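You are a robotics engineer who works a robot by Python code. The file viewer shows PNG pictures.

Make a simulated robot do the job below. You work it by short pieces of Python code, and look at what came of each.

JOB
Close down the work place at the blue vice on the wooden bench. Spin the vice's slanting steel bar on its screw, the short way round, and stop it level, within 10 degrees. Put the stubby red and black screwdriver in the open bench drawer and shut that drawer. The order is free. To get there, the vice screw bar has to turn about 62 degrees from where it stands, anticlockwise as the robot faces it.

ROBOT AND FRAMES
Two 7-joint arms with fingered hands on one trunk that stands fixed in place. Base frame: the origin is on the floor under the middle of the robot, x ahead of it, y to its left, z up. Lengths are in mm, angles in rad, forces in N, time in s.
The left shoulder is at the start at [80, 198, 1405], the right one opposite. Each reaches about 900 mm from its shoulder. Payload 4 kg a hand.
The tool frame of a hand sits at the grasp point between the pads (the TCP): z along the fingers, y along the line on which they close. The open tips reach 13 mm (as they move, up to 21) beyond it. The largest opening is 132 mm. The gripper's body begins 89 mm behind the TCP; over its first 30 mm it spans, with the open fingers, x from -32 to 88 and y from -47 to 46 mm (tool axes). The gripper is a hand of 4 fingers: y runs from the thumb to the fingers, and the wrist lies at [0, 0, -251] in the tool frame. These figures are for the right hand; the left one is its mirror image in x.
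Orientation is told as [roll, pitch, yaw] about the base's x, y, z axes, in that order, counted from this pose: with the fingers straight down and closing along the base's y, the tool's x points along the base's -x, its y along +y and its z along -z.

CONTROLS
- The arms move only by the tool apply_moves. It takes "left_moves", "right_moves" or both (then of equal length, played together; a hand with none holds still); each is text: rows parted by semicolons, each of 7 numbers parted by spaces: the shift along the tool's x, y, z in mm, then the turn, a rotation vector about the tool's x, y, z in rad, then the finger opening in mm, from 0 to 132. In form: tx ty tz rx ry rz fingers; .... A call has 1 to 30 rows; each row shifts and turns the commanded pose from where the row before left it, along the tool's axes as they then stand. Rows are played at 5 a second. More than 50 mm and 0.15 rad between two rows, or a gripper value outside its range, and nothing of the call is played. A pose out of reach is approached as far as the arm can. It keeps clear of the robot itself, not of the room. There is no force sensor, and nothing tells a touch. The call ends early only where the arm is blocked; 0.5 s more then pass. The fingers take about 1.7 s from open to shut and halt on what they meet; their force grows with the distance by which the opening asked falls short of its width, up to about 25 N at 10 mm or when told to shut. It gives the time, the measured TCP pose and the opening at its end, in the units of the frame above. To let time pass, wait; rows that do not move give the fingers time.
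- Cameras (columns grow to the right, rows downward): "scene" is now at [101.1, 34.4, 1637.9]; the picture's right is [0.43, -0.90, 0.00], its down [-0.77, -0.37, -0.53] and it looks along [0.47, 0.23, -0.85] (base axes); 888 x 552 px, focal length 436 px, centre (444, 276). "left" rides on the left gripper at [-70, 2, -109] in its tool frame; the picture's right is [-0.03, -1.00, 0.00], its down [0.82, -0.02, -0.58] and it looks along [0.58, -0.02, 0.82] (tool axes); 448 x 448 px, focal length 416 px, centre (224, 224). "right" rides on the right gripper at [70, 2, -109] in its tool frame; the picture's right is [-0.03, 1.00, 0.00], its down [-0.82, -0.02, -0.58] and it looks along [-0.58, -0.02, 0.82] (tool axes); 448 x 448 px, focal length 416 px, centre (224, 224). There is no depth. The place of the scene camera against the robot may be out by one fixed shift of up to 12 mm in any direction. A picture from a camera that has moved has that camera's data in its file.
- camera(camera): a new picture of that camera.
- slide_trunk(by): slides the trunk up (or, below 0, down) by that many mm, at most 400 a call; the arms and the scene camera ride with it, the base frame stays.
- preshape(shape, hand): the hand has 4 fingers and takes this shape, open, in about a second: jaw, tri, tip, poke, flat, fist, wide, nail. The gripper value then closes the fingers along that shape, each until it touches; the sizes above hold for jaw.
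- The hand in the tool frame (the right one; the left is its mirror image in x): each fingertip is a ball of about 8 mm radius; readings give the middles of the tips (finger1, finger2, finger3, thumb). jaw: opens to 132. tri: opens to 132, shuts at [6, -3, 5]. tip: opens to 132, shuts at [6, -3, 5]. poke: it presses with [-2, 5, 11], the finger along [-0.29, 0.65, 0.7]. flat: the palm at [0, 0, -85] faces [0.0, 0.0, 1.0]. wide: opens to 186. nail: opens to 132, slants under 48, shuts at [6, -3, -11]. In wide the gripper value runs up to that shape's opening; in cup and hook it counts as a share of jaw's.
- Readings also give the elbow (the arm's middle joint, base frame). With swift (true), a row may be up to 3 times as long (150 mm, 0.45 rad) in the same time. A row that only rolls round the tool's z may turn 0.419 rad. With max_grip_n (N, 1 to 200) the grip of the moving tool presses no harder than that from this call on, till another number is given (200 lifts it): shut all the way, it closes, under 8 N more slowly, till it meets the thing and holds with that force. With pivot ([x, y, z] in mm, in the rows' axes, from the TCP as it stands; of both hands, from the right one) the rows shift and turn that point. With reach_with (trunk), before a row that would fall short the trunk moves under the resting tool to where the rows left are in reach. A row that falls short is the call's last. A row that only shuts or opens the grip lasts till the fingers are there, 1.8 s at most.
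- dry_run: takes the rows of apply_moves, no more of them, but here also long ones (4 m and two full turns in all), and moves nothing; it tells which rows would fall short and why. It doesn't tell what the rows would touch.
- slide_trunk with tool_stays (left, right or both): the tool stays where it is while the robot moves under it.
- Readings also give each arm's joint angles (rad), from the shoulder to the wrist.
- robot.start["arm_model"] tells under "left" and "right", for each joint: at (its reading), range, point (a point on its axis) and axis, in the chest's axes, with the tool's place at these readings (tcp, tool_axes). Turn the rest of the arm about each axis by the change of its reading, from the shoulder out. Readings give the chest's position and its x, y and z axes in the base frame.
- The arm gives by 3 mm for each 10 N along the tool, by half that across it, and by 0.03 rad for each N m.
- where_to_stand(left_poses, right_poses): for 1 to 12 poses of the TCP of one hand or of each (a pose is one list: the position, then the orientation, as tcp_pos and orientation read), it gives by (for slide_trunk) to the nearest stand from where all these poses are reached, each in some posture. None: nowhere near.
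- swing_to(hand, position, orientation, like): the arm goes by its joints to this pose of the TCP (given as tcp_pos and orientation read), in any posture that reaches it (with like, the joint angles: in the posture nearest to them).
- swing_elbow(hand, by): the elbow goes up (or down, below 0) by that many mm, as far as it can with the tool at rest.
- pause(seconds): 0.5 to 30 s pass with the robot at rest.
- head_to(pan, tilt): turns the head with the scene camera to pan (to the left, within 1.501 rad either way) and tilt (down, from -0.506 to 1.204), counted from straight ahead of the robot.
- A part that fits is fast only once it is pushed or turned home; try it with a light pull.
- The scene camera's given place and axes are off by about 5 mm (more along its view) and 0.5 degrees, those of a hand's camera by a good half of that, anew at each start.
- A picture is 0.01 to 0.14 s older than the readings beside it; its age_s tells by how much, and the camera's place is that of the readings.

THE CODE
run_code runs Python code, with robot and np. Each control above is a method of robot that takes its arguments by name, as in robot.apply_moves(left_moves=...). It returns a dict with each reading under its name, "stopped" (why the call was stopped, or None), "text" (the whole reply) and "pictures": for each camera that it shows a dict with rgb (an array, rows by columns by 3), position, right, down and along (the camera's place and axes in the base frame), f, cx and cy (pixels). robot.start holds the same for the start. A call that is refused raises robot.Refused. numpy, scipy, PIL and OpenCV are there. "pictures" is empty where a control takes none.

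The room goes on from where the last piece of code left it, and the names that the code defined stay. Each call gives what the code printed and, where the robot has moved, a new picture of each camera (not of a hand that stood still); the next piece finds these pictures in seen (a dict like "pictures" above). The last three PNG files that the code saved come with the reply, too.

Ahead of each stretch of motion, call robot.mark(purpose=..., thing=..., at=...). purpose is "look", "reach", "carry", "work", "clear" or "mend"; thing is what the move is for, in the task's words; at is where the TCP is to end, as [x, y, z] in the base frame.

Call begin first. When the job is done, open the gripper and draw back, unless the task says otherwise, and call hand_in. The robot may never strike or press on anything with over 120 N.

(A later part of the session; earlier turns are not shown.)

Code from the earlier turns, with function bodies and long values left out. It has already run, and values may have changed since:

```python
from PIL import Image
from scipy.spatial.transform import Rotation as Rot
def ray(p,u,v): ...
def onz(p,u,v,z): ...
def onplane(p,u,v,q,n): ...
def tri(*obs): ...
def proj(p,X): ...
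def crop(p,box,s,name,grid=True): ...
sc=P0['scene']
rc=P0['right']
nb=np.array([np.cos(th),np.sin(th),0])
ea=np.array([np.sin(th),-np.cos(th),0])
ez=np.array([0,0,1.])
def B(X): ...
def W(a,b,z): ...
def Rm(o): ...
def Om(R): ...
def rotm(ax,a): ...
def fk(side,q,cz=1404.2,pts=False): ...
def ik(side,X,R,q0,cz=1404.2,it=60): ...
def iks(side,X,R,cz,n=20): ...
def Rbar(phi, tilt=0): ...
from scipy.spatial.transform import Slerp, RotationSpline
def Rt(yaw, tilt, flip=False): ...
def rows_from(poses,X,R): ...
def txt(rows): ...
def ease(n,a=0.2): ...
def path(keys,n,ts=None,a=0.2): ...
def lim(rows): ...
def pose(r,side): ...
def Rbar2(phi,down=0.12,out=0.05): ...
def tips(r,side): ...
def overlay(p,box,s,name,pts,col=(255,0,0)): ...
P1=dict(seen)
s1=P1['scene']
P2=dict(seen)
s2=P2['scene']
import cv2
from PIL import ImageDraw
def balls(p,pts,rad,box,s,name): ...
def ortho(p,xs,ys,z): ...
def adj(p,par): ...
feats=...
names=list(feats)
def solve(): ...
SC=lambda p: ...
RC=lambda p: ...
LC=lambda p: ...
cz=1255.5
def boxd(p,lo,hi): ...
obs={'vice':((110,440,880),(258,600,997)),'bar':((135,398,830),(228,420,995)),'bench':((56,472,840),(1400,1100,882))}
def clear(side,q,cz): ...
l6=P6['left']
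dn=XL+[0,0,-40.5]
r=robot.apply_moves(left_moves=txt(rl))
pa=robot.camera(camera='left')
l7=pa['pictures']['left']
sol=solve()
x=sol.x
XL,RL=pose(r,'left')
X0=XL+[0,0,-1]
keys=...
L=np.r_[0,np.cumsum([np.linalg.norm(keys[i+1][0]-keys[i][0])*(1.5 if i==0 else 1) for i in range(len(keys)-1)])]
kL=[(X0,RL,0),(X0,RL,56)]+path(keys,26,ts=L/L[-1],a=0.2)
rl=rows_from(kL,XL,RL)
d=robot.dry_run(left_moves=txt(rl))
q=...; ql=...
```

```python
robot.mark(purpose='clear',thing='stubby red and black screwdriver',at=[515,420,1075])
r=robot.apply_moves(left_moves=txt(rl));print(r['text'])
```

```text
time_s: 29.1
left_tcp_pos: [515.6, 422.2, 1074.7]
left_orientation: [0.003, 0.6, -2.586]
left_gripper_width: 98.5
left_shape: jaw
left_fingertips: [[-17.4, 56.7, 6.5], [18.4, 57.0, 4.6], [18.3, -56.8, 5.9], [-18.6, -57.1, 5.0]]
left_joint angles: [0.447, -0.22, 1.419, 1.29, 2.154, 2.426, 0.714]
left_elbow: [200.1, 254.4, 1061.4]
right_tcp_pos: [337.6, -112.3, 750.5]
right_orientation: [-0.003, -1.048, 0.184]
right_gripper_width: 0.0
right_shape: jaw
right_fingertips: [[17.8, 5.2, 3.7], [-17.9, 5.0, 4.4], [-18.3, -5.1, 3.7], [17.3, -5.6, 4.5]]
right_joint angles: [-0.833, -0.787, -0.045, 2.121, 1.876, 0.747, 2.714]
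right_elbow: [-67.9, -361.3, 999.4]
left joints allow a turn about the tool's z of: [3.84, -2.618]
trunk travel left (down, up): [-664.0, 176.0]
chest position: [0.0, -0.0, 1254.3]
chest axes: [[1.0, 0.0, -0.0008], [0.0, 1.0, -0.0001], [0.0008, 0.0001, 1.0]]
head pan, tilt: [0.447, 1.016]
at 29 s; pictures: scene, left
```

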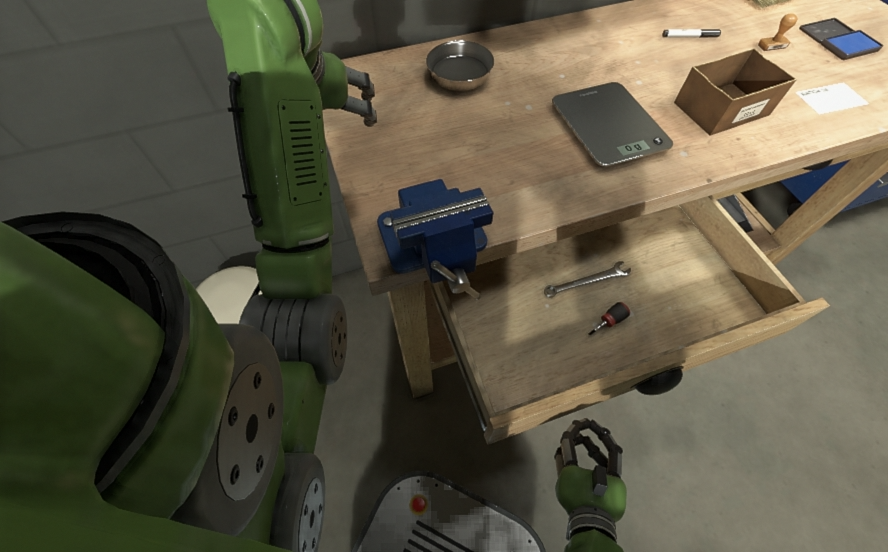

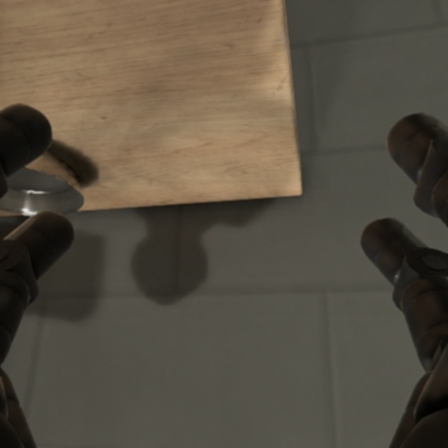

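```python
P8=dict(seen);s8=P8['scene']
crop(s8,(360,230,540,450),5,'a.png')
crop(s8,(680,130,888,330),5,'b.png')
crop(P1['right'],(0,0,448,220),3,'c.png')
print('leg foot',B(onz(SC(sc),417,407.5,0)),B(onz(SC(sc),434,404,0)))
print('drawer corner',B(tri((SC(s1),773.5,339.5),(RC(rc),30,344),(SC(s2),828.5,307),(LC(l6),141,357))[0]))
```

```text
leg foot [ 93.3 531.8   0. ] [157.3 523.2   0. ]
drawer corner [778.2 242.  830.8]
at 29 s; pictures: a.png, b.png, c.png
```

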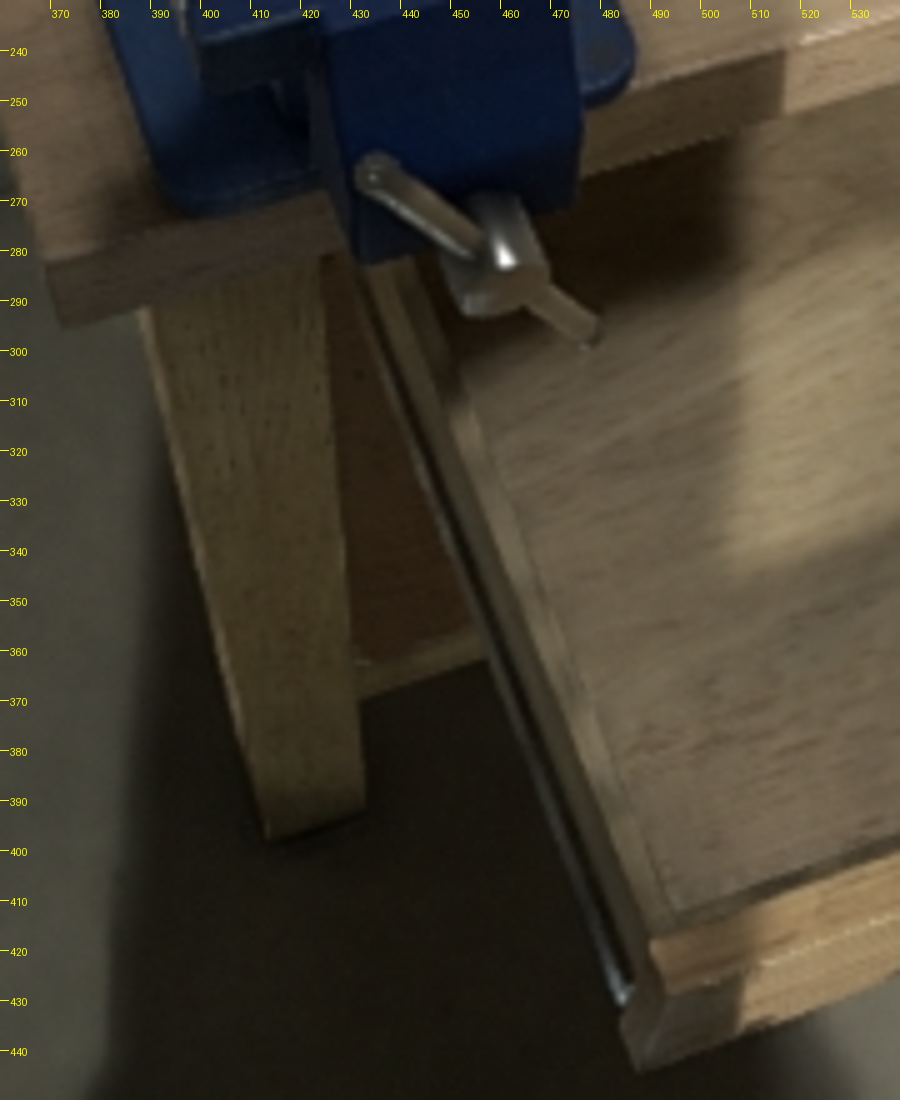

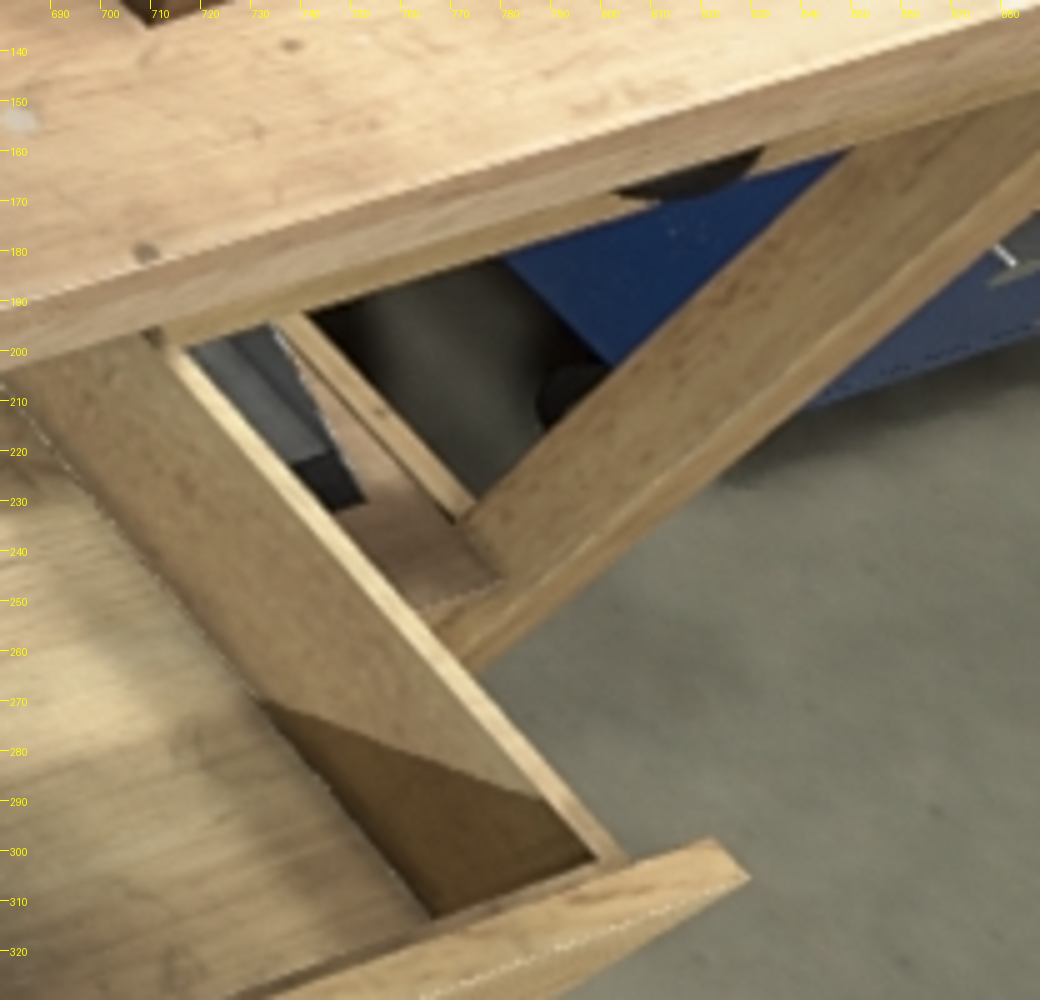

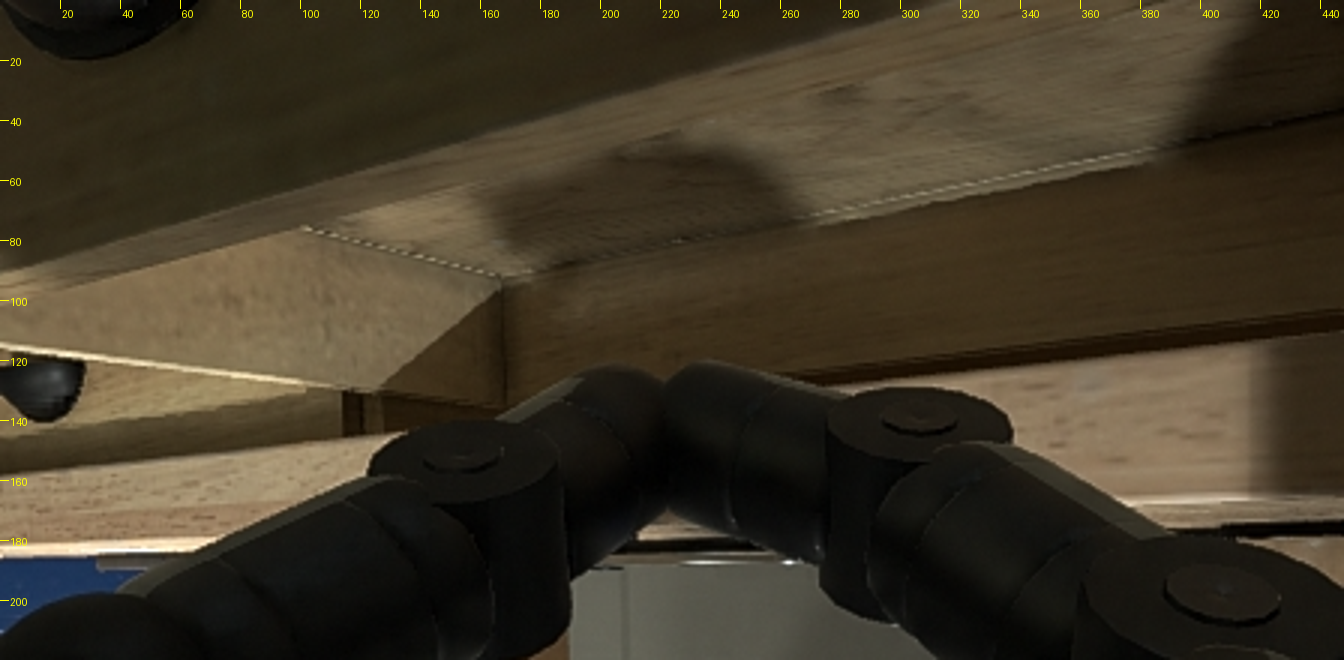

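```python
def line_b(obs):
    # edge parallel to the bench front: least squares (b,z) from pixels in several pictures
    A=[];y=[]
    for p,u,v in obs:
        o,d=ray(p,u,v);n=np.array([d[2],-(d@nb)]);n/=np.linalg.norm(n);A.append(n);y.append(n@[o@nb,o[2]])
    s=np.linalg.lstsq(np.array(A),np.array(y),rcond=None)[0];return s.round(1),(np.array(A)@s-y).round(1)
r1=RC(P1['right']);r2=RC(P2['right']);S8=SC(s8)
print('top outer',line_b([(r1,0,90.5),(r1,150,47),(r2,204,358),(r2,332,391),(S8,520,421),(S8,829.5,305.5),(RC(rc),30,344),(RC(rc),380,0)]))
bot=line_b([(r2,110,121),(r2,340,87.5),(S8,488,444),(RC(rc),57,281),(RC(rc),328,0)]);print('bottom',bot)
zb=bot[0][1]
print('shut drawer bottom',[B(onz(S8,u,v,zb)) for u,v in ((713,200),(741,192),(780,181),(850,159.5))])
print('bench edge top',line_b([(S8,370,282.5),(S8,520,238.5),(S8,720,180),(RC(rc),420,336),(RC(rc),215,445),(r1,420,168),(r1,20,181)]))
print('bench edge low',line_b([(S8,372,295),(S8,520,252),(S8,700,198.5),(RC(rc),420,295),(RC(rc),218,412),(r1,420,113),(r1,20,156)]))
print('shut drawer left edge',B(onplane(r1,114,138,W(795,0,0),ea)),B(onplane(r1,114,138,W(805,0,0),ea)))
for nm,a,b in (('bar up',(437,314),(434.8,264.8)),('bar low',(473,333),(477.7,296.3))):
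    X,e=tri((SC(sc),*a),(S8,*b));print(nm,B(X),e)
```

```text
top outer (array([202.7, 825.2]), array([ 0.6,  1. , -0.1, -1.4, -1.5, -0.2,  2.6, -2.3]))
bottom (array([202.9, 708.1]), array([-0.6,  0.7,  0.4,  0.6, -1. ]))
shut drawer bottom [array([874. , 534.1, 708.1]), array([952.9, 533. , 708.1]), array([1065.8,  531.1,  708.1]), array([1283.6,  532.2,  708.1])]
bench edge top (array([474.3, 879.5]), array([ 0.3,  0.5,  0.6, -0.1, -1.9,  2.1, -1.2]))
bench edge low (array([477.4, 831.1]), array([ 1.6, -0.3, -0.6,  0.4, -1.4,  0.2,  0.2]))
shut drawer left edge [795.  518.1 812.5] [805.  526.5 811.1]
bar up [144.3 405.3 987.7] [0.2, 0.2]
bar low [219.5 410.  844. ] [0.0, 0.0]
at 29 s; pictures: none, as the robot has not moved
```

```python
crop(l6,(130,300,370,400),5,'a.png');crop(l7,(130,350,370,448),5,'b.png')
def vert(obs):
    A=[];y=[]
    for p,u,v in obs:
        o,d=ray(p,u,v);n=np.array([d@nb,-(d@ea)]);n/=np.linalg.norm(n);A.append(n);y.append(n@[o@ea,o@nb])
    return np.linalg.lstsq(np.array(A),np.array(y),rcond=None)[0].round(1)
print(vert([(r1,114,138),(LC(l6),290,340),(LC(l7),292,380)]))
XR,RR=pose(r,'right');q=np.array(r['right_joint angles'])
TIPS=np.array([[18,5,4],[-18,5,4],[-18,-5,4],[18,-5,4.]])
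lead=lambda R:((TIPS@R.T)@nb).max()+8
Rp1=Rt(0.47,1.25)
def at_face(bf,R,a=328,z=736):return W(a,bf-lead(R),z)
Rc=Rt(0.2,1.07)
kR=path([(XR,RR,0),(at_face(200,Rc,322,742),Rc,0)],4,a=0.01)+path([(at_face(200,Rc,322,742),Rc,0),(at_face(505,Rp1),Rp1,0)],20,a=0.25)
rr=rows_from(kR,XR,RR);print(lim(rr),np.linalg.norm(rr[:,:3],axis=1).round(),robot.dry_run(right_moves=txt(rr))['text'])
obs['bar']=((205,400,835),(230,420,870));obs['front']=((56,474,831),(1400,1100,882))
for X,R,g in kR[3::4]+[(at_face(535,Rp1),Rp1,0)]:
    q,e=ik('right',X,R,q,cz)
    body=[X+R@np.array([i,j,k]) for i in (-35,35) for j in (-50,50) for k in np.arange(-140,-39,10)]+[X+R@np.array([50*np.cos(t),50*np.sin(t),k]) for t in np.linspace(0,6.28,12) for k in np.arange(-260,-139,20)]
    print(B(X),round(e,1),q.round(2),{k:int(min(boxd(B(p),*obs[k]) for p in body)) for k in ('bar','front')})
```

```text
[815.3 535.2]
(np.float64(19.5), np.float64(0.021)) [ 6.  6.  6.  6.  4.  7. 11. 15. 19. 19. 19. 19. 19. 19. 19. 19. 19. 19. 19. 19. 15. 11.  7.  3.] every row is in reach
right fingertips at the last pose, as now bent (base frame): [[573.0, 116.0, 718.0], [583.0, 121.0, 752.0], [588.0, 113.0, 752.0], [578.0, 107.0, 718.0]]
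[322.  179.1 742. ] 0.0 [-0.74 -0.73 -0.05  2.05  1.91  0.62  2.7 ] {'bar': 216, 'front': 285}
[322.7 216.6 741.3] 0.0 [-0.7  -0.64 -0.03  1.99  1.99  0.57  2.61] {'bar': 183, 'front': 250}
[324.2 293.9 739.8] 0.1 [-0.66 -0.46  0.    1.84  2.12  0.48  2.46] {'bar': 119, 'front': 181}
[325.8 371.8 738.2] 0.2 [-0.64 -0.26  0.01  1.65  2.2   0.39  2.39] {'bar': 69, 'front': 113}
[327.3 449.1 736.7] 0.1 [-0.63 -0.03 -0.02  1.42  2.19  0.26  2.44] {'bar': 39, 'front': 57}
[328.  486.4 736. ] 0.1 [-0.62  0.11 -0.08  1.3   2.07  0.19  2.58] {'bar': 28, 'front': 45}
[328.  516.4 736. ] 0.1 [-0.63  0.23 -0.13  1.21  1.92  0.19  2.75] {'bar': 24, 'front': 35}
at 29 s; pictures: scene, a.png, b.png
```

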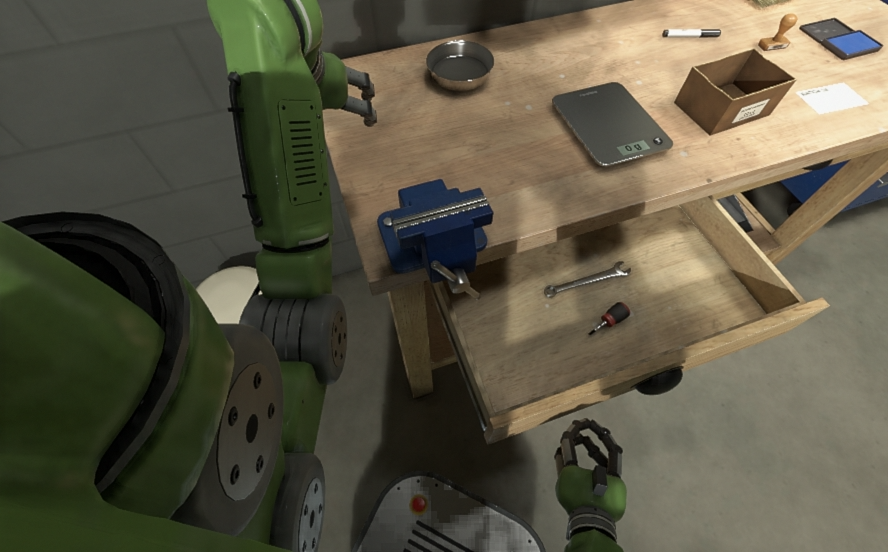

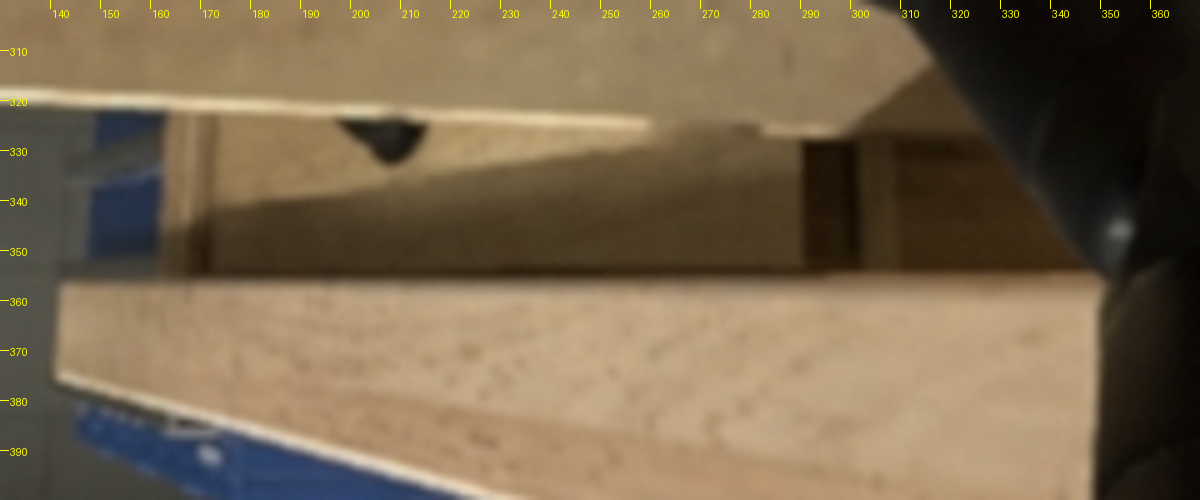

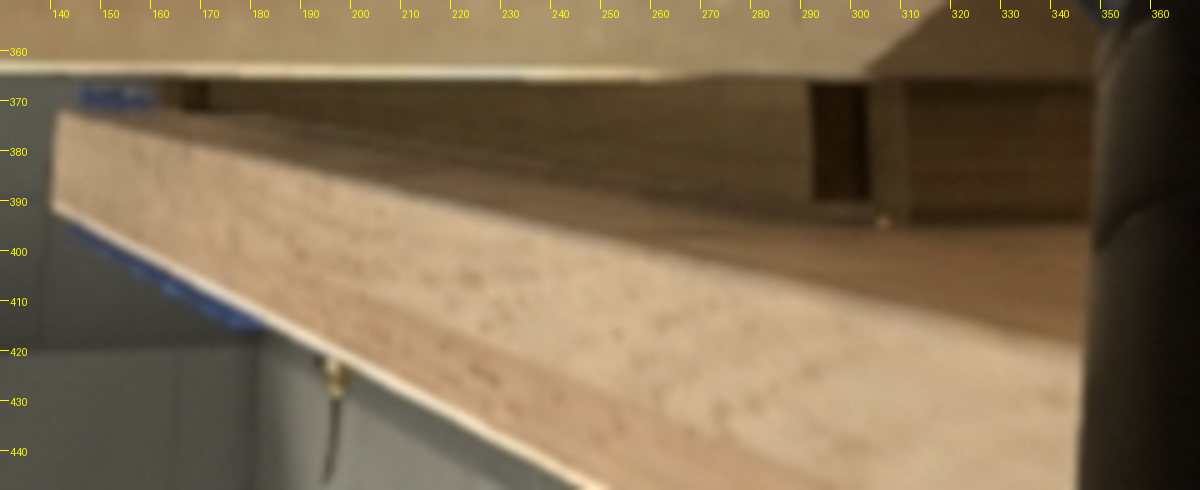

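```python
Rp1=Rt(0.46,1.21)
def at_face(bf,R,a=340,z=734):return W(a,bf-lead(R),z)
c0=at_face(200,Rc,324,742)
kR=path([(XR,RR,0),(c0,Rc,0)],4,a=0.01)+path([(c0,Rc,0),(at_face(506,Rp1),Rp1,0)],20,a=0.25)
rr=rows_from(kR,XR,RR);d=robot.dry_run(right_moves=txt(rr));print(lim(rr),d['text'])
q=np.array(r['right_joint angles'])
for X,R,g in kR[3::4]+[(at_face(535,Rp1),Rp1,0)]:
    q,e=ik('right',X,R,q,cz)
    body=[X+R@np.array([i,j,k]) for i in (-35,35) for j in (-50,50) for k in np.arange(-140,-39,10)]+[X+R@np.array([50*np.cos(t),50*np.sin(t),k]) for t in np.linspace(0,6.28,12) for k in np.arange(-260,-139,20)]
    print(B(X),round(e,1),q.round(2),{k:int(min(boxd(B(p),*obs[k]) for p in body)) for k in ('bar','front')})
if d['text'].startswith('every'):
    robot.mark(purpose='work',thing='open bench drawer',at=at_face(533,Rp1).round().tolist())
    r=robot.apply_moves(right_moves=txt(rr));print(r['text']);print(B(r['right_tcp_pos']),B(kR[-1][0]))
```

```text
(np.float64(19.5), np.float64(0.019)) every row is in reach
right fingertips at the last pose, as now bent (base frame): [[581.0, 108.0, 716.0], [592.0, 114.0, 750.0], [597.0, 105.0, 750.0], [586.0, 99.0, 716.0]]
[324.  179.1 742. ] 0.0 [-0.71 -0.73 -0.05  2.05  1.93  0.6   2.68] {'bar': 216, 'front': 285}
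[326.  216.7 741. ] 0.0 [-0.67 -0.64 -0.02  1.99  2.03  0.55  2.56] {'bar': 184, 'front': 250}
[330. 294. 739.] 0.1 [-0.63 -0.46  0.02  1.84  2.2   0.48  2.38] {'bar': 120, 'front': 180}
[334.  372.1 737. ] 0.1 [-0.61 -0.26  0.03  1.64  2.33  0.4   2.26] {'bar': 74, 'front': 111}
[338.1 449.4 735. ] 0.0 [-0.6  -0.04  0.02  1.41  2.4   0.29  2.22] {'bar': 43, 'front': 57}
[340.  486.8 734. ] 0.2 [-0.59  0.09 -0.01  1.28  2.39  0.22  2.25] {'bar': 32, 'front': 44}
[340.  515.8 734. ] 0.1 [-0.61  0.21 -0.07  1.19  2.26  0.21  2.39] {'bar': 30, 'front': 34}
time_s: 34.3
left_tcp_pos: [515.5, 421.9, 1074.3]
left_orientation: [0.005, 0.6, -2.586]
left_gripper_width: 98.5
left_shape: jaw
left_fingertips: [[-17.4, 56.7, 6.5], [18.4, 57.0, 4.6], [18.3, -56.8, 5.9], [-18.6, -57.1, 5.0]]
left_joint angles: [0.445, -0.22, 1.419, 1.292, 2.154, 2.424, 0.716]
left_elbow: [200.1, 254.4, 1061.4]
right_tcp_pos: [583.5, 102.6, 733.1]
right_orientation: [0.011, -1.214, 0.448]
right_gripper_width: 0.0
right_shape: jaw
right_fingertips: [[17.8, 5.2, 3.7], [-18.5, 3.3, 2.9], [-18.1, -5.8, 5.1], [17.3, -5.6, 4.5]]
right_joint angles: [-0.592, 0.072, 0.005, 1.279, 2.368, 0.22, 2.274]
right_elbow: [129.4, -163.4, 922.6]
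right joints allow a turn about the tool's z of: [0.698, -6.283]
trunk travel left (down, up): [-664.0, 176.0]
chest position: [-0.2, 0.3, 1254.3]
chest axes: [[1.0, 0.0, -0.0006], [0.0, 1.0, -0.0003], [0.0006, 0.0003, 1.0]]
head pan, tilt: [0.447, 1.016]
[340.9 484.6 733.1] [340.  486.8 734. ]
at 34 s; pictures: scene, right
```

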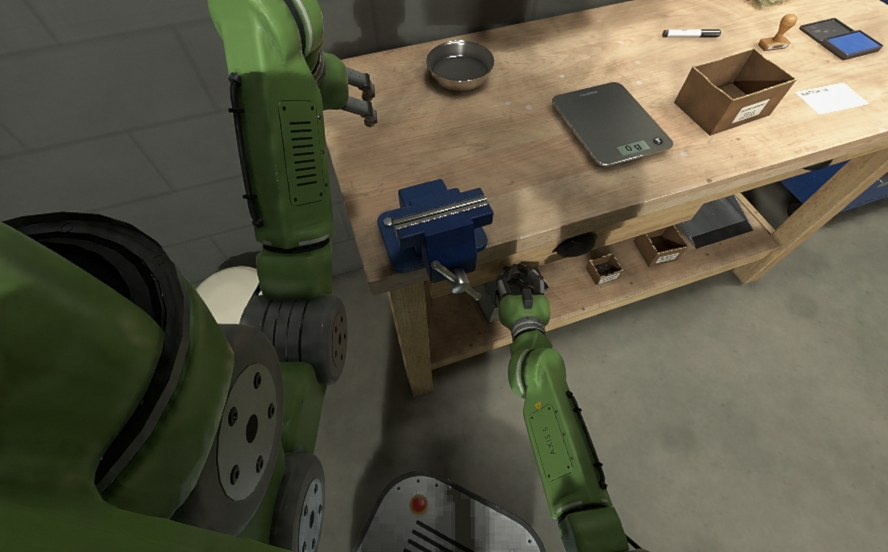

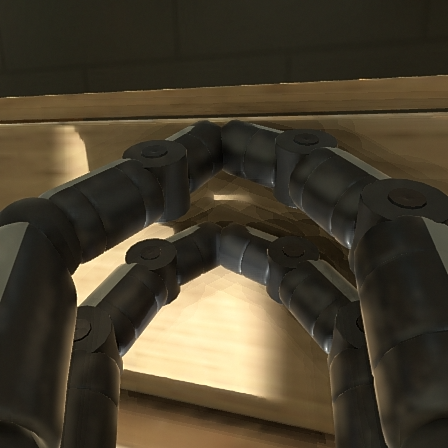

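```python
P9=dict(seen);s9=P9['scene']
crop(s9,(590,170,790,260),7,'a.png')
def rect(p,aa,bb,z):
    Ag,Bg=np.meshgrid(aa,bb);X=Ag[...,None]*ea+Bg[...,None]*nb+z*ez;D=X-p['position'];zz=D@p['along']
    u=p['cx']+p['f']*(D@p['right'])/zz-0.5;v=p['cy']+p['f']*(D@p['down'])/zz-0.5
    return cv2.remap(p['rgb'],u.astype('f4'),v.astype('f4'),cv2.INTER_CUBIC)
im=Image.fromarray(rect(SC(s9),np.arange(600,1050,1/3),np.arange(600,450,-1/3),zb));d=ImageDraw.Draw(im)
for b_ in range(460,600,10):d.line([(0,(600-b_)*3),(12,(600-b_)*3)],fill=(255,255,0));d.text((14,(600-b_)*3-5),str(b_),fill=(255,255,0));d.line([(680,(600-b_)*3),(690,(600-b_)*3)],fill=(255,255,0))
im.save('b.png')
r9=RC(P9['right'])
print('top edge by right cam',B(onz(r9,130,374,825.2)),B(onz(r9,320,412,825.2)))
```

```text
top edge by right cam [399.4 514.  825.2] [310.2 514.6 825.2]
at 34 s; pictures: a.png, b.png
```

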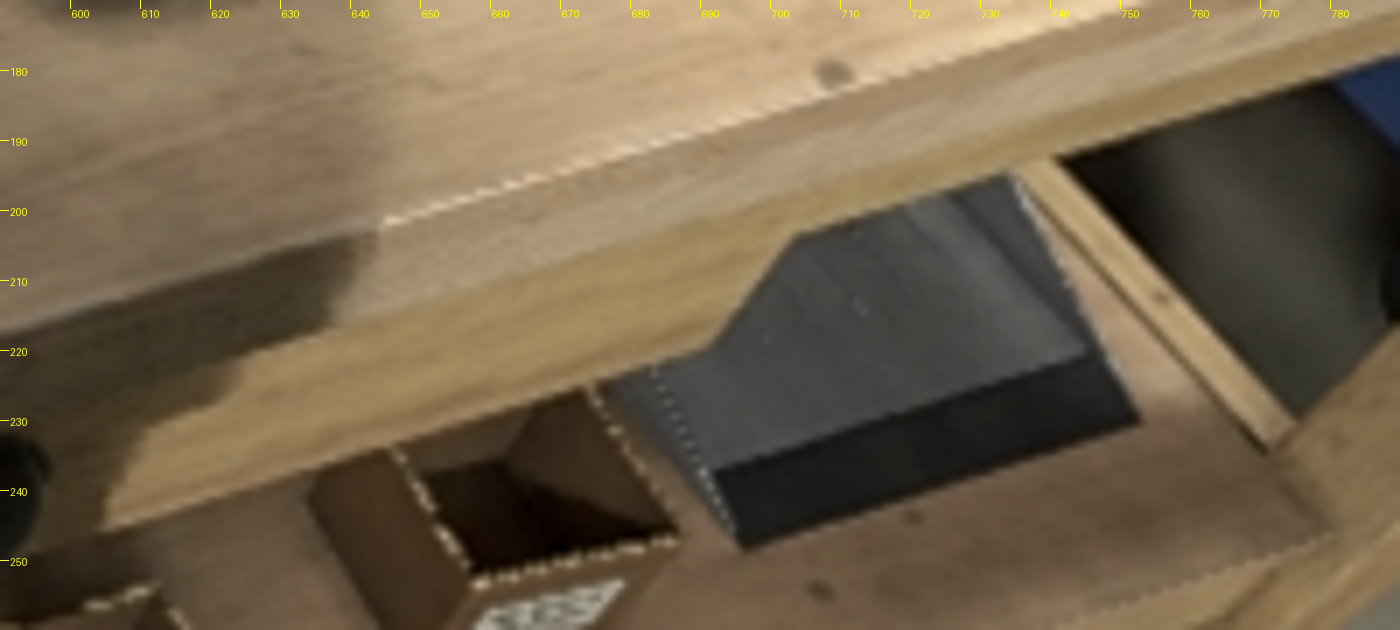

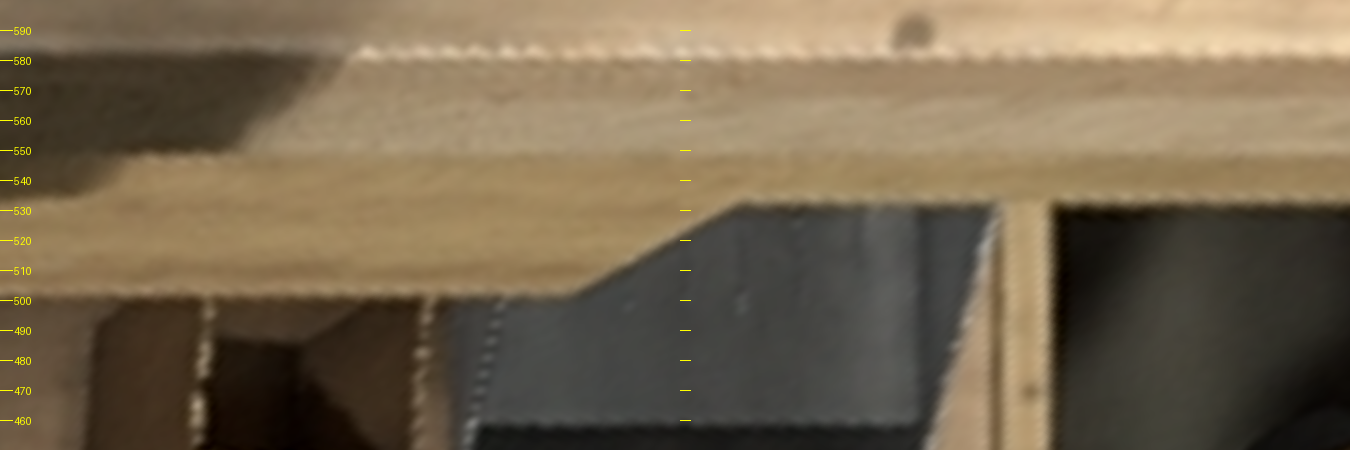

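```python
XR,RR=pose(r,'right');b0=B(XR)
kR=[(XR+nb*s,RR,0) for s in (5,12,19,25,29,31.5,33,33)]
rr=rows_from(kR,XR,RR);d=robot.dry_run(right_moves=txt(rr));print(d['text'])
robot.mark(purpose='work',thing='open bench drawer',at=(XR+nb*33).round().tolist())
r=robot.apply_moves(right_moves=txt(rr));print(r['stopped'],b0,B(r['right_tcp_pos']),r['right_fingertips'],r['right_orientation'],r['right_joint angles'])
s10=robot.camera(camera='scene')['pictures']['scene']
im=Image.fromarray(rect(SC(s10),np.arange(600,1050,1/3),np.arange(600,450,-1/3),zb));d=ImageDraw.Draw(im)
for b_ in range(460,600,10):d.line([(0,(600-b_)*3),(12,(600-b_)*3)],fill=(255,255,0));d.text((14,(600-b_)*3-5),str(b_),fill=(255,255,0))
im.save('b.png')
```

```text
every row is in reach
right fingertips at the last pose, as now bent (base frame): [[604.0, 131.0, 716.0], [616.0, 135.0, 750.0], [621.0, 128.0, 749.0], [609.0, 122.0, 716.0]]
None [340.9 484.6 733.1] [338.5 513.8 732. ] [[17.8, 5.2, 3.7], [-18.5, 3.3, 2.9], [-18.1, -5.8, 5.1], [17.3, -5.6, 4.5]] [0.016, -1.214, 0.439] [-0.611, 0.202, -0.058, 1.187, 2.211, 0.218, 2.443]
at 36 s; pictures: scene, right, b.png
```

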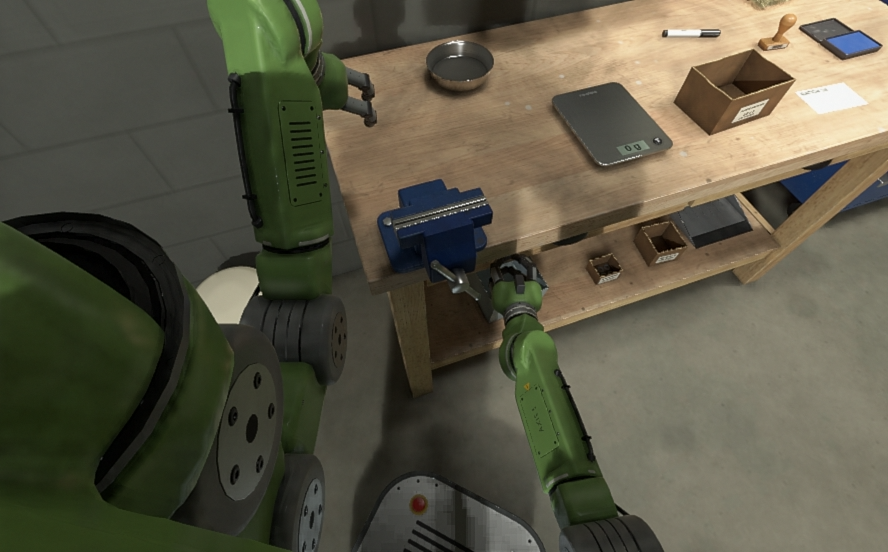

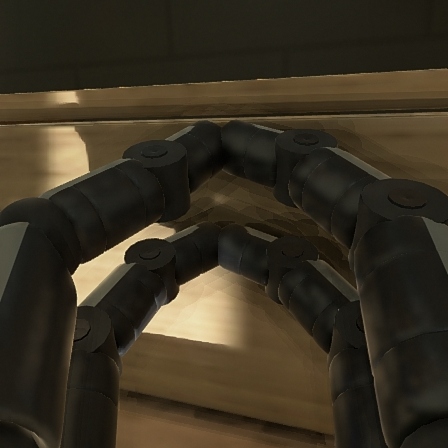

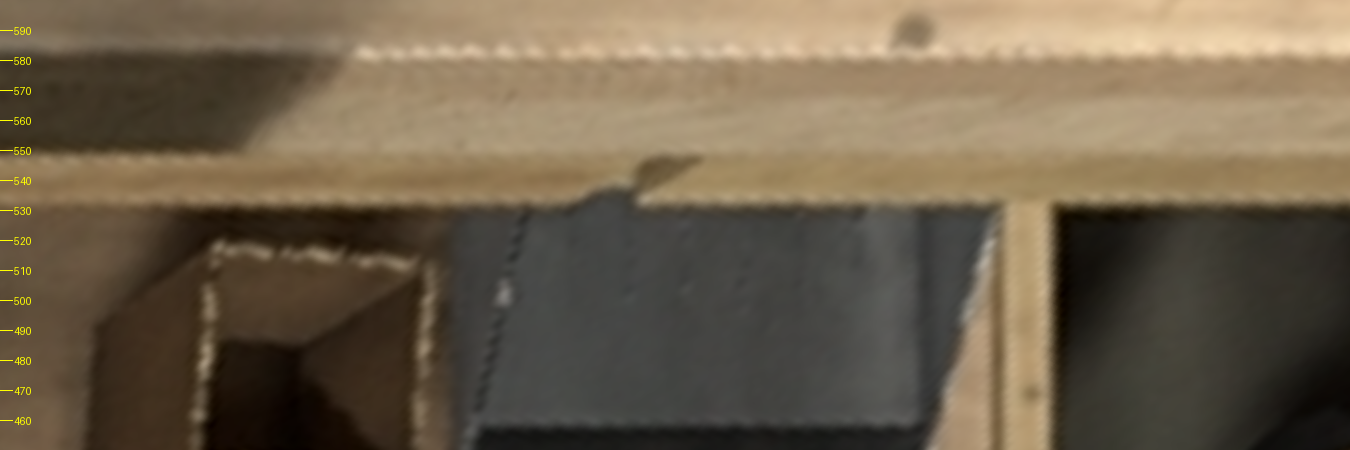

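```python
XR,RR=pose(r,'right');q0=np.array(r['right_joint angles'])
hub=W(182,408,915.5);ph0=-62.5
def ub(phi):return np.cos(np.radians(phi))*ea+np.sin(np.radians(phi))*ez
def approach(rad,down,out,back=62,n=22):
    Rb=Rbar2(ph0,down,out);pre=hub+rad*ub(ph0)-back*Rb[:,2]
    sl=Slerp([0,1],Rot.from_matrix([RR,Rb]));f=lambda s:sl(s).as_matrix()
    keys=[(XR,RR,0),(W(336,440,742),f(0.08),0),(W(300,362,800),f(0.45),25),(pre,Rb,52)]
    L=np.r_[0,np.cumsum([np.linalg.norm(keys[i+1][0]-keys[i][0]) for i in range(len(keys)-1)])]
    return path(keys,n,ts=L/L[-1],a=0.25)
for rad,down,out in ((48,0.12,0.12),(48,0.1,0.16),(0,0.12,0.06),(-48,0.1,0.0)):
    k=approach(rad,down,out)
    k2=[(hub+rad*ub(p),Rbar2(p,down,out),10) for p in (ph0,-45,-30,-15,0)];k2.append((k2[-1][0]-80*nb,k2[-1][1],50))
    d=robot.dry_run(right_moves=txt(rows_from(k+k2,XR,RR)));print(rad,down,out,d['text'].split('\nright f')[0])
    q=q0.copy()
    for i,(X,R,g) in enumerate(k+k2):
        q,e=ik('right',X,R,q,cz)
        if i%4==1 or i>=len(k):print('  ',B(X),round(e,1),q.round(2))
```

```text
48 0.12 0.12 every row is in reach
   [338.6 504.3 732.4] 0.1 [-0.61  0.17 -0.06  1.22  2.21  0.21  2.44]
   [337.  448.4 739.5] 0.1 [-0.57 -0.07  0.05  1.38  2.45  0.2   2.16]
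   [319.8 386.5 773.3] 0.2 [-0.56 -0.37  0.2   1.57  2.71  0.15  1.81]
   [280.4 351.5 819.5] 0.1 [-0.63 -0.51  0.18  1.8   2.55  0.14  1.83]
   [224.7 345.5 861.7] 0.1 [-0.84 -0.49  0.03  2.01  2.05  0.28  2.12]
   [196.8 346.9 880.3] 0.0 [-0.95 -0.49  0.03  2.05  1.95  0.36  2.12]
   [204.2 408.  872.9] 0.1 [-0.88 -0.34  0.09  1.87  2.16  0.31  1.92]
   [215.9 408.  881.6] 0.1 [-0.83 -0.4   0.21  1.83  2.34  0.28  1.44]
   [223.6 408.  891.5] 0.2 [-0.8  -0.47  0.33  1.78  2.48  0.27  1.04]
   [228.4 408.  903.1] 0.1 [-0.78 -0.54  0.46  1.74  2.59  0.28  0.67]
   [230.  408.  915.5] 0.1 [-0.77 -0.6   0.57  1.71  2.64  0.29  0.34]
   [230.  328.  915.5] 0.1 [-0.76 -0.82  0.48  1.94  2.56  0.21  0.47]
48 0.1 0.16 every row is in reach
   [338.6 504.2 732.4] 0.2 [-0.61  0.17 -0.06  1.22  2.2   0.21  2.45]
   [337.  448.2 739.5] 0.2 [-0.58 -0.07  0.04  1.39  2.42  0.2   2.19]
   [319.7 386.1 773.7] 0.1 [-0.57 -0.34  0.15  1.61  2.56  0.16  1.96]
   [279.7 351.3 819.7] 0.1 [-0.67 -0.44  0.04  1.87  2.21  0.18  2.15]
   [222.8 345.5 861. ] 0.0 [-0.9  -0.45 -0.03  2.02  1.8   0.36  2.33]
   [194.3 347.1 879.1] 0.0 [-1.01 -0.45 -0.02  2.05  1.73  0.46  2.29]
   [204.2 408.  872.9] 0.2 [-0.92 -0.29  0.01  1.88  1.92  0.37  2.14]
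   [215.9 408.  881.6] 0.1 [-0.87 -0.34  0.1   1.87  2.06  0.33  1.71]
   [223.6 408.  891.5] 0.1 [-0.84 -0.4   0.2   1.85  2.19  0.32  1.31]
   [228.4 408.  903.1] 0.1 [-0.82 -0.46  0.31  1.82  2.29  0.32  0.94]
   [230.  408.  915.5] 0.0 [-0.81 -0.52  0.43  1.79  2.36  0.33  0.59]
   [230.  328.  915.5] 0.1 [-0.82 -0.71  0.3   2.03  2.17  0.29  0.81]
0 0.12 0.06 every row is in reach
   [338.7 502.9 732.5] 0.1 [-0.61  0.16 -0.05  1.22  2.22  0.21  2.43]
   [336.  439.9 742. ] 0.1 [-0.57 -0.11  0.08  1.4   2.52  0.19  2.09]
   [311.  374.4 784.7] 0.2 [-0.54 -0.68  0.76  1.24  2.86  0.    1.68]
   [264.5 344.1 841. ] 0.2 [-0.63 -0.83  0.7   1.55  2.78  0.04  1.61]
   [206.5 343.  897.2] 0.1 [-0.86 -0.71  0.39  1.93  2.31  0.28  1.84]
   [178.3 346.6 922.9] 0.0 [-0.97 -0.71  0.41  1.97  2.23  0.38  1.81]
   [182.  408.  915.5] 0.1 [-0.91 -0.56  0.5   1.76  2.42  0.35  1.63]
   [182.  408.  915.5] 0.1 [-0.91 -0.6   0.56  1.71  2.39  0.34  1.36]
   [182.  408.  915.5] 0.1 [-0.91 -0.63  0.63  1.67  2.37  0.33  1.13]
   [182.  408.  915.5] 0.1 [-0.91 -0.67  0.69  1.63  2.33  0.31  0.91]
   [182.  408.  915.5] 0.1 [-0.91 -0.7   0.76  1.58  2.3   0.3   0.69]
   [182.  328.  915.5] 0.1 [-0.96 -0.85  0.55  1.9   2.05  0.32  0.94]
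-48 0.1 0.0 every row is in reach
   [338.8 501.6 732.6] 0.1 [-0.6   0.15 -0.05  1.23  2.23  0.21  2.42]
   [334.4 431.5 745.1] 0.1 [-0.56 -0.16  0.12  1.41  2.6   0.17  2.01]
   [301.7 363.8 797.6] 0.1 [-0.52 -0.88  1.09  1.01  2.69 -0.16  1.89]
   [249.5 337.6 864.2] 0.2 [-0.63 -1.11  1.12  1.31  2.67 -0.12  1.76]
   [188.8 340.8 932.7] 0.1 [-0.88 -0.92  0.71  1.83  2.44  0.25  1.72]
   [159.8 346.3 964.3] 0.0 [-0.99 -0.91  0.75  1.88  2.36  0.36  1.68]
   [159.8 408.  958.1] 0.1 [-0.94 -0.77  0.87  1.63  2.53  0.34  1.52]
   [148.1 408.  949.4] 0.0 [-0.98 -0.75  0.86  1.6   2.35  0.35  1.4 ]
   [140.4 408.  939.5] 0.0 [-1.01 -0.74  0.85  1.57  2.21  0.35  1.27]
   [135.6 408.  927.9] 0.0 [-1.03 -0.74  0.84  1.53  2.09  0.34  1.15]
   [134.  408.  915.5] 0.0 [-1.04 -0.73  0.84  1.49  1.97  0.33  1.02]
   [134.  328.  915.5] 0.0 [-1.16 -0.88  0.65  1.8   1.73  0.44  1.21]
at 36 s; pictures: scene
```

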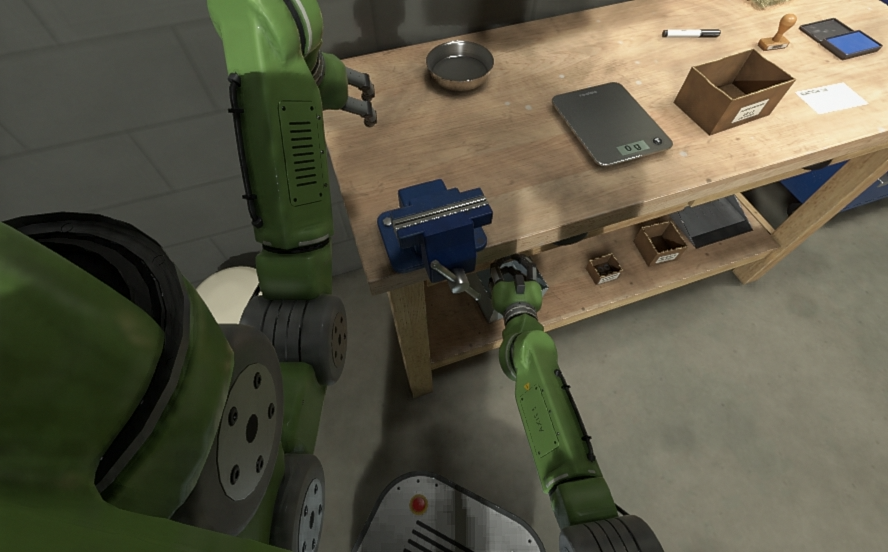

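```python
DOWN,OUT=0.07,0.11
k=approach(48,DOWN,OUT,back=58,n=18)
k2=[(hub+48*ub(p),Rbar2(p,DOWN,OUT),10) for p in (ph0,-45,-30,-15,0)];k2.append((k2[-1][0]-80*nb,k2[-1][1],50))
d=robot.dry_run(right_moves=txt(rows_from(k+k2,XR,RR)));print(d['text'].split('\nright f')[0])
q=q0.copy();barpts=[hub+s*ub(ph0) for s in np.linspace(-85,85,35)]
for i,(X,R,g) in enumerate(k+k2):
    q,e=ik('right',X,R,q,cz)
    body=np.array([X+R@np.array([i_,j,k_]) for i_ in (-27,27) for j in (-25-g/2,0,25+g/2) for k_ in (-40,-20,10)]+[X+R@np.array([i_,j,k_]) for i_ in (-35,35) for j in (-55,55) for k_ in np.arange(-140,-49,10)]+[X+R@np.array([50*np.cos(t),50*np.sin(t),k_]) for t in np.linspace(0,6.28,12) for k_ in np.arange(-260,-139,20)])
    print('  ',B(X),round(e,1),q[4:].round(2),int(min(np.linalg.norm(body-p,axis=1).min() for p in barpts)),int(min(boxd(B(p),*obs['front']) for p in body)))
rr=rows_from(k,XR,RR);print(lim(rr))
```

```text
every row is in reach
   [338.5 509.6 732.2] 0.2 [2.2  0.21 2.46] 38 37
   [338.6 500.5 732.6] 0.1 [2.22 0.21 2.43] 37 40
   [338.7 486.7 733.4] 0.1 [2.28 0.21 2.36] 41 45
   [338.3 468.2 735.4] 0.2 [2.35 0.2  2.28] 48 51
   [336.9 447.2 739.8] 0.1 [2.44 0.19 2.18] 55 61
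   [333.8 426.8 747.2] 0.1 [2.51 0.18 2.09] 59 66
   [328.9 407.6 757.6] 0.2 [2.58 0.16 1.99] 59 66
   [322.  390.2 770.1] 0.2 [2.63 0.13 1.91] 59 71
   [313.  375.3 783.8] 0.2 [2.66 0.11 1.85] 64 79
   [301.8 363.4 798. ] 0.1 [2.63 0.09 1.84] 54 88
   [288.4 355.2 811.8] 0.2 [2.49 0.09 1.94] 42 96
   [273.  350.2 825.2] 0.2 [2.25 0.11 2.13] 36 102
   [256.1 347.9 838.2] 0.1 [2.   0.14 2.32] 40 105
   [238.  347.6 850.9] 0.2 [1.84 0.19 2.41] 46 107
   [221.8 348.4 861.6] 0.1 [1.75 0.23 2.44] 47 107
   [209.5 349.4 869.5] 0.0 [1.71 0.26 2.43] 45 107
   [201.5 350.1 874.6] 0.1 [1.7  0.28 2.42] 44 107
   [197.8 350.5 877. ] 0.0 [1.69 0.29 2.41] 44 107
   [204.2 408.  872.9] 0.2 [1.92 0.24 2.2 ] 6 51
   [215.9 408.  881.6] 0.2 [2.15 0.2  1.67] 9 51
   [223.6 408.  891.5] 0.2 [2.37 0.19 1.2 ] 16 52
   [228.4 408.  903.1] 0.1 [2.52 0.2  0.78] 12 53
   [230.  408.  915.5] 0.1 [2.6  0.21 0.43] 12 55
   [230.  328.  915.5] 0.2 [2.49 0.13 0.58] 69 136
(np.float64(22.5), np.float64(0.06))
at 36 s; pictures: scene
```

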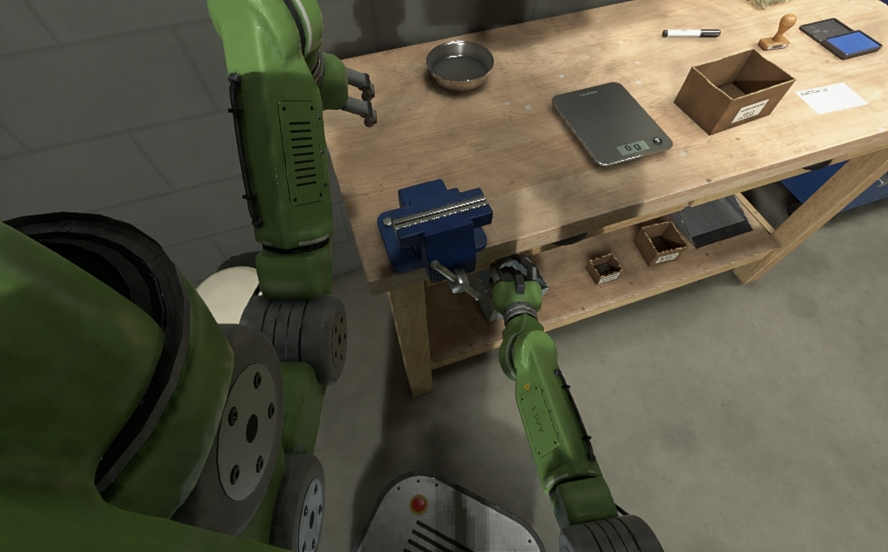

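```python
Rb=Rbar2(ph0,DOWN,OUT);pre=hub+48*ub(ph0)-58*Rb[:,2]
sl=Slerp([0,1],Rot.from_matrix([RR,Rb]));f=lambda s:sl(s).as_matrix()
keys=[(XR,RR,0),(W(336,440,742),f(0.0),0),(W(300,360,800),f(0.27),25),(pre,Rb,52)]
L=np.r_[0,np.cumsum([np.linalg.norm(keys[i+1][0]-keys[i][0]) for i in range(len(keys)-1)])]
k=path(keys,18,ts=L/L[-1],a=0.25);q=q0.copy();o=[]
for X,R,g in k:
    q,e=ik('right',X,R,q,cz);o.append(q[4:].round(2).tolist())
print(o)
rr=rows_from(k,XR,RR);d=robot.dry_run(right_moves=txt(rows_from(k+k2,XR,RR)));print(lim(rr),d['text'].split('\nright f')[0])
if d['text'].startswith('every') and min(v[1] for v in o)>0.13:
    robot.mark(purpose='reach',thing="vice's slanting steel bar",at=(hub+48*ub(ph0)).round().tolist())
    r=robot.apply_moves(right_moves=txt(rr));print(r['text']);print(B(r['right_tcp_pos']),B(pre))
```

```text
[[2.2, 0.22, 2.46], [2.24, 0.22, 2.41], [2.31, 0.22, 2.34], [2.4, 0.23, 2.24], [2.48, 0.24, 2.15], [2.54, 0.25, 2.07], [2.59, 0.26, 2.0], [2.61, 0.26, 1.96], [2.59, 0.25, 1.94], [2.53, 0.24, 1.96], [2.41, 0.23, 2.04], [2.25, 0.22, 2.15], [2.07, 0.23, 2.27], [1.9, 0.25, 2.37], [1.79, 0.26, 2.41], [1.72, 0.28, 2.42], [1.69, 0.29, 2.42], [1.68, 0.29, 2.42]]
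(np.float64(22.6), np.float64(0.084)) every row is in reach
time_s: 40.6
left_tcp_pos: [515.5, 421.2, 1073.6]
left_orientation: [0.006, 0.598, -2.586]
left_gripper_width: 98.5
left_shape: jaw
left_fingertips: [[-17.4, 56.7, 6.5], [18.4, 57.0, 4.6], [18.3, -56.8, 5.9], [-18.6, -57.1, 5.0]]
left_joint angles: [0.445, -0.218, 1.417, 1.29, 2.154, 2.424, 0.714]
left_elbow: [200.1, 254.4, 1061.4]
right_tcp_pos: [392.7, 112.5, 881.2]
right_orientation: [-1.415, -1.087, 2.109]
right_gripper_width: 50.5
right_shape: jaw
right_fingertips: [[17.5, 34.0, 4.3], [-17.9, 33.1, 4.9], [-17.6, -32.8, 4.9], [19.0, -33.6, 6.4]]
right_joint angles: [-0.915, -0.45, 0.003, 2.014, 1.782, 0.284, 2.316]
right_elbow: [9.8, -285.6, 935.1]
right joints allow a turn about the tool's z of: [0.698, -6.283]
trunk travel left (down, up): [-664.0, 176.0]
chest position: [1.7, 0.4, 1253.0]
chest axes: [[1.0, 0.0, -0.0011], [0.0, 1.0, -0.0006], [0.0011, 0.0006, 1.0]]
head pan, tilt: [0.447, 1.016]
[198.8 356.9 881.2] [197.8 350.5 877. ]
at 41 s; pictures: scene, right
```

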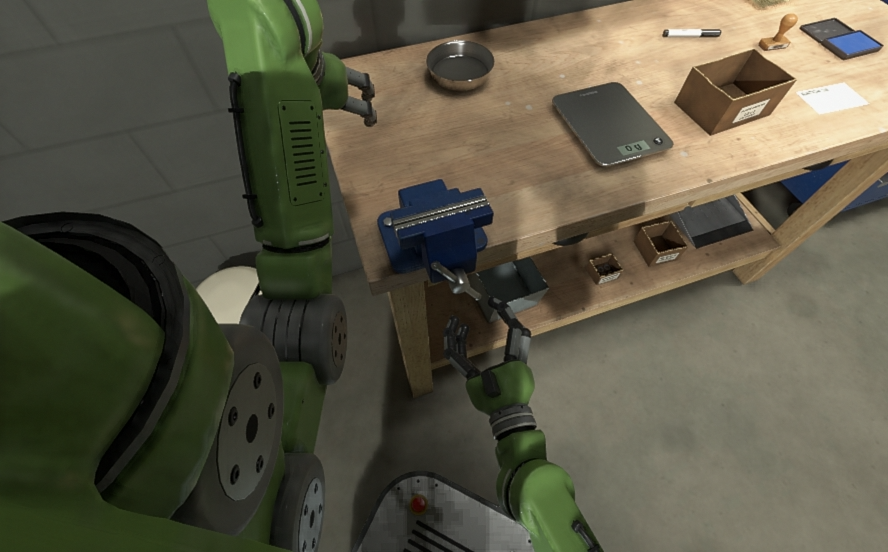

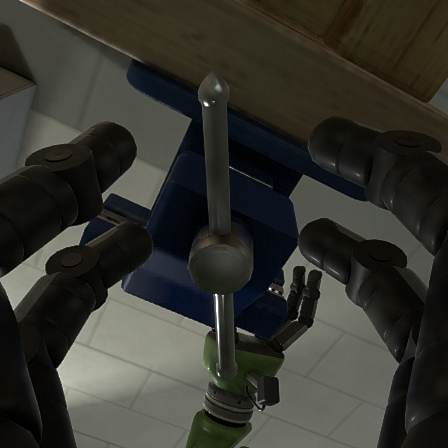

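```python
P11=dict(seen);r11=P11['right'];s11=P11['scene']
balls(r11,tips(r,'right'),8,(100,50,360,400),3,'a.png')
overlay(s11,(415,245,535,365),8,'b.png',tips(r,'right'))
X_,R_=pose(r,'right');print(r11['position'],X_+R_@np.array([70,2,-109]))
```

```text
[324.8  16.3 826.7] [323.44450534  17.83402595 826.18155023]
at 41 s; pictures: a.png, b.png
```

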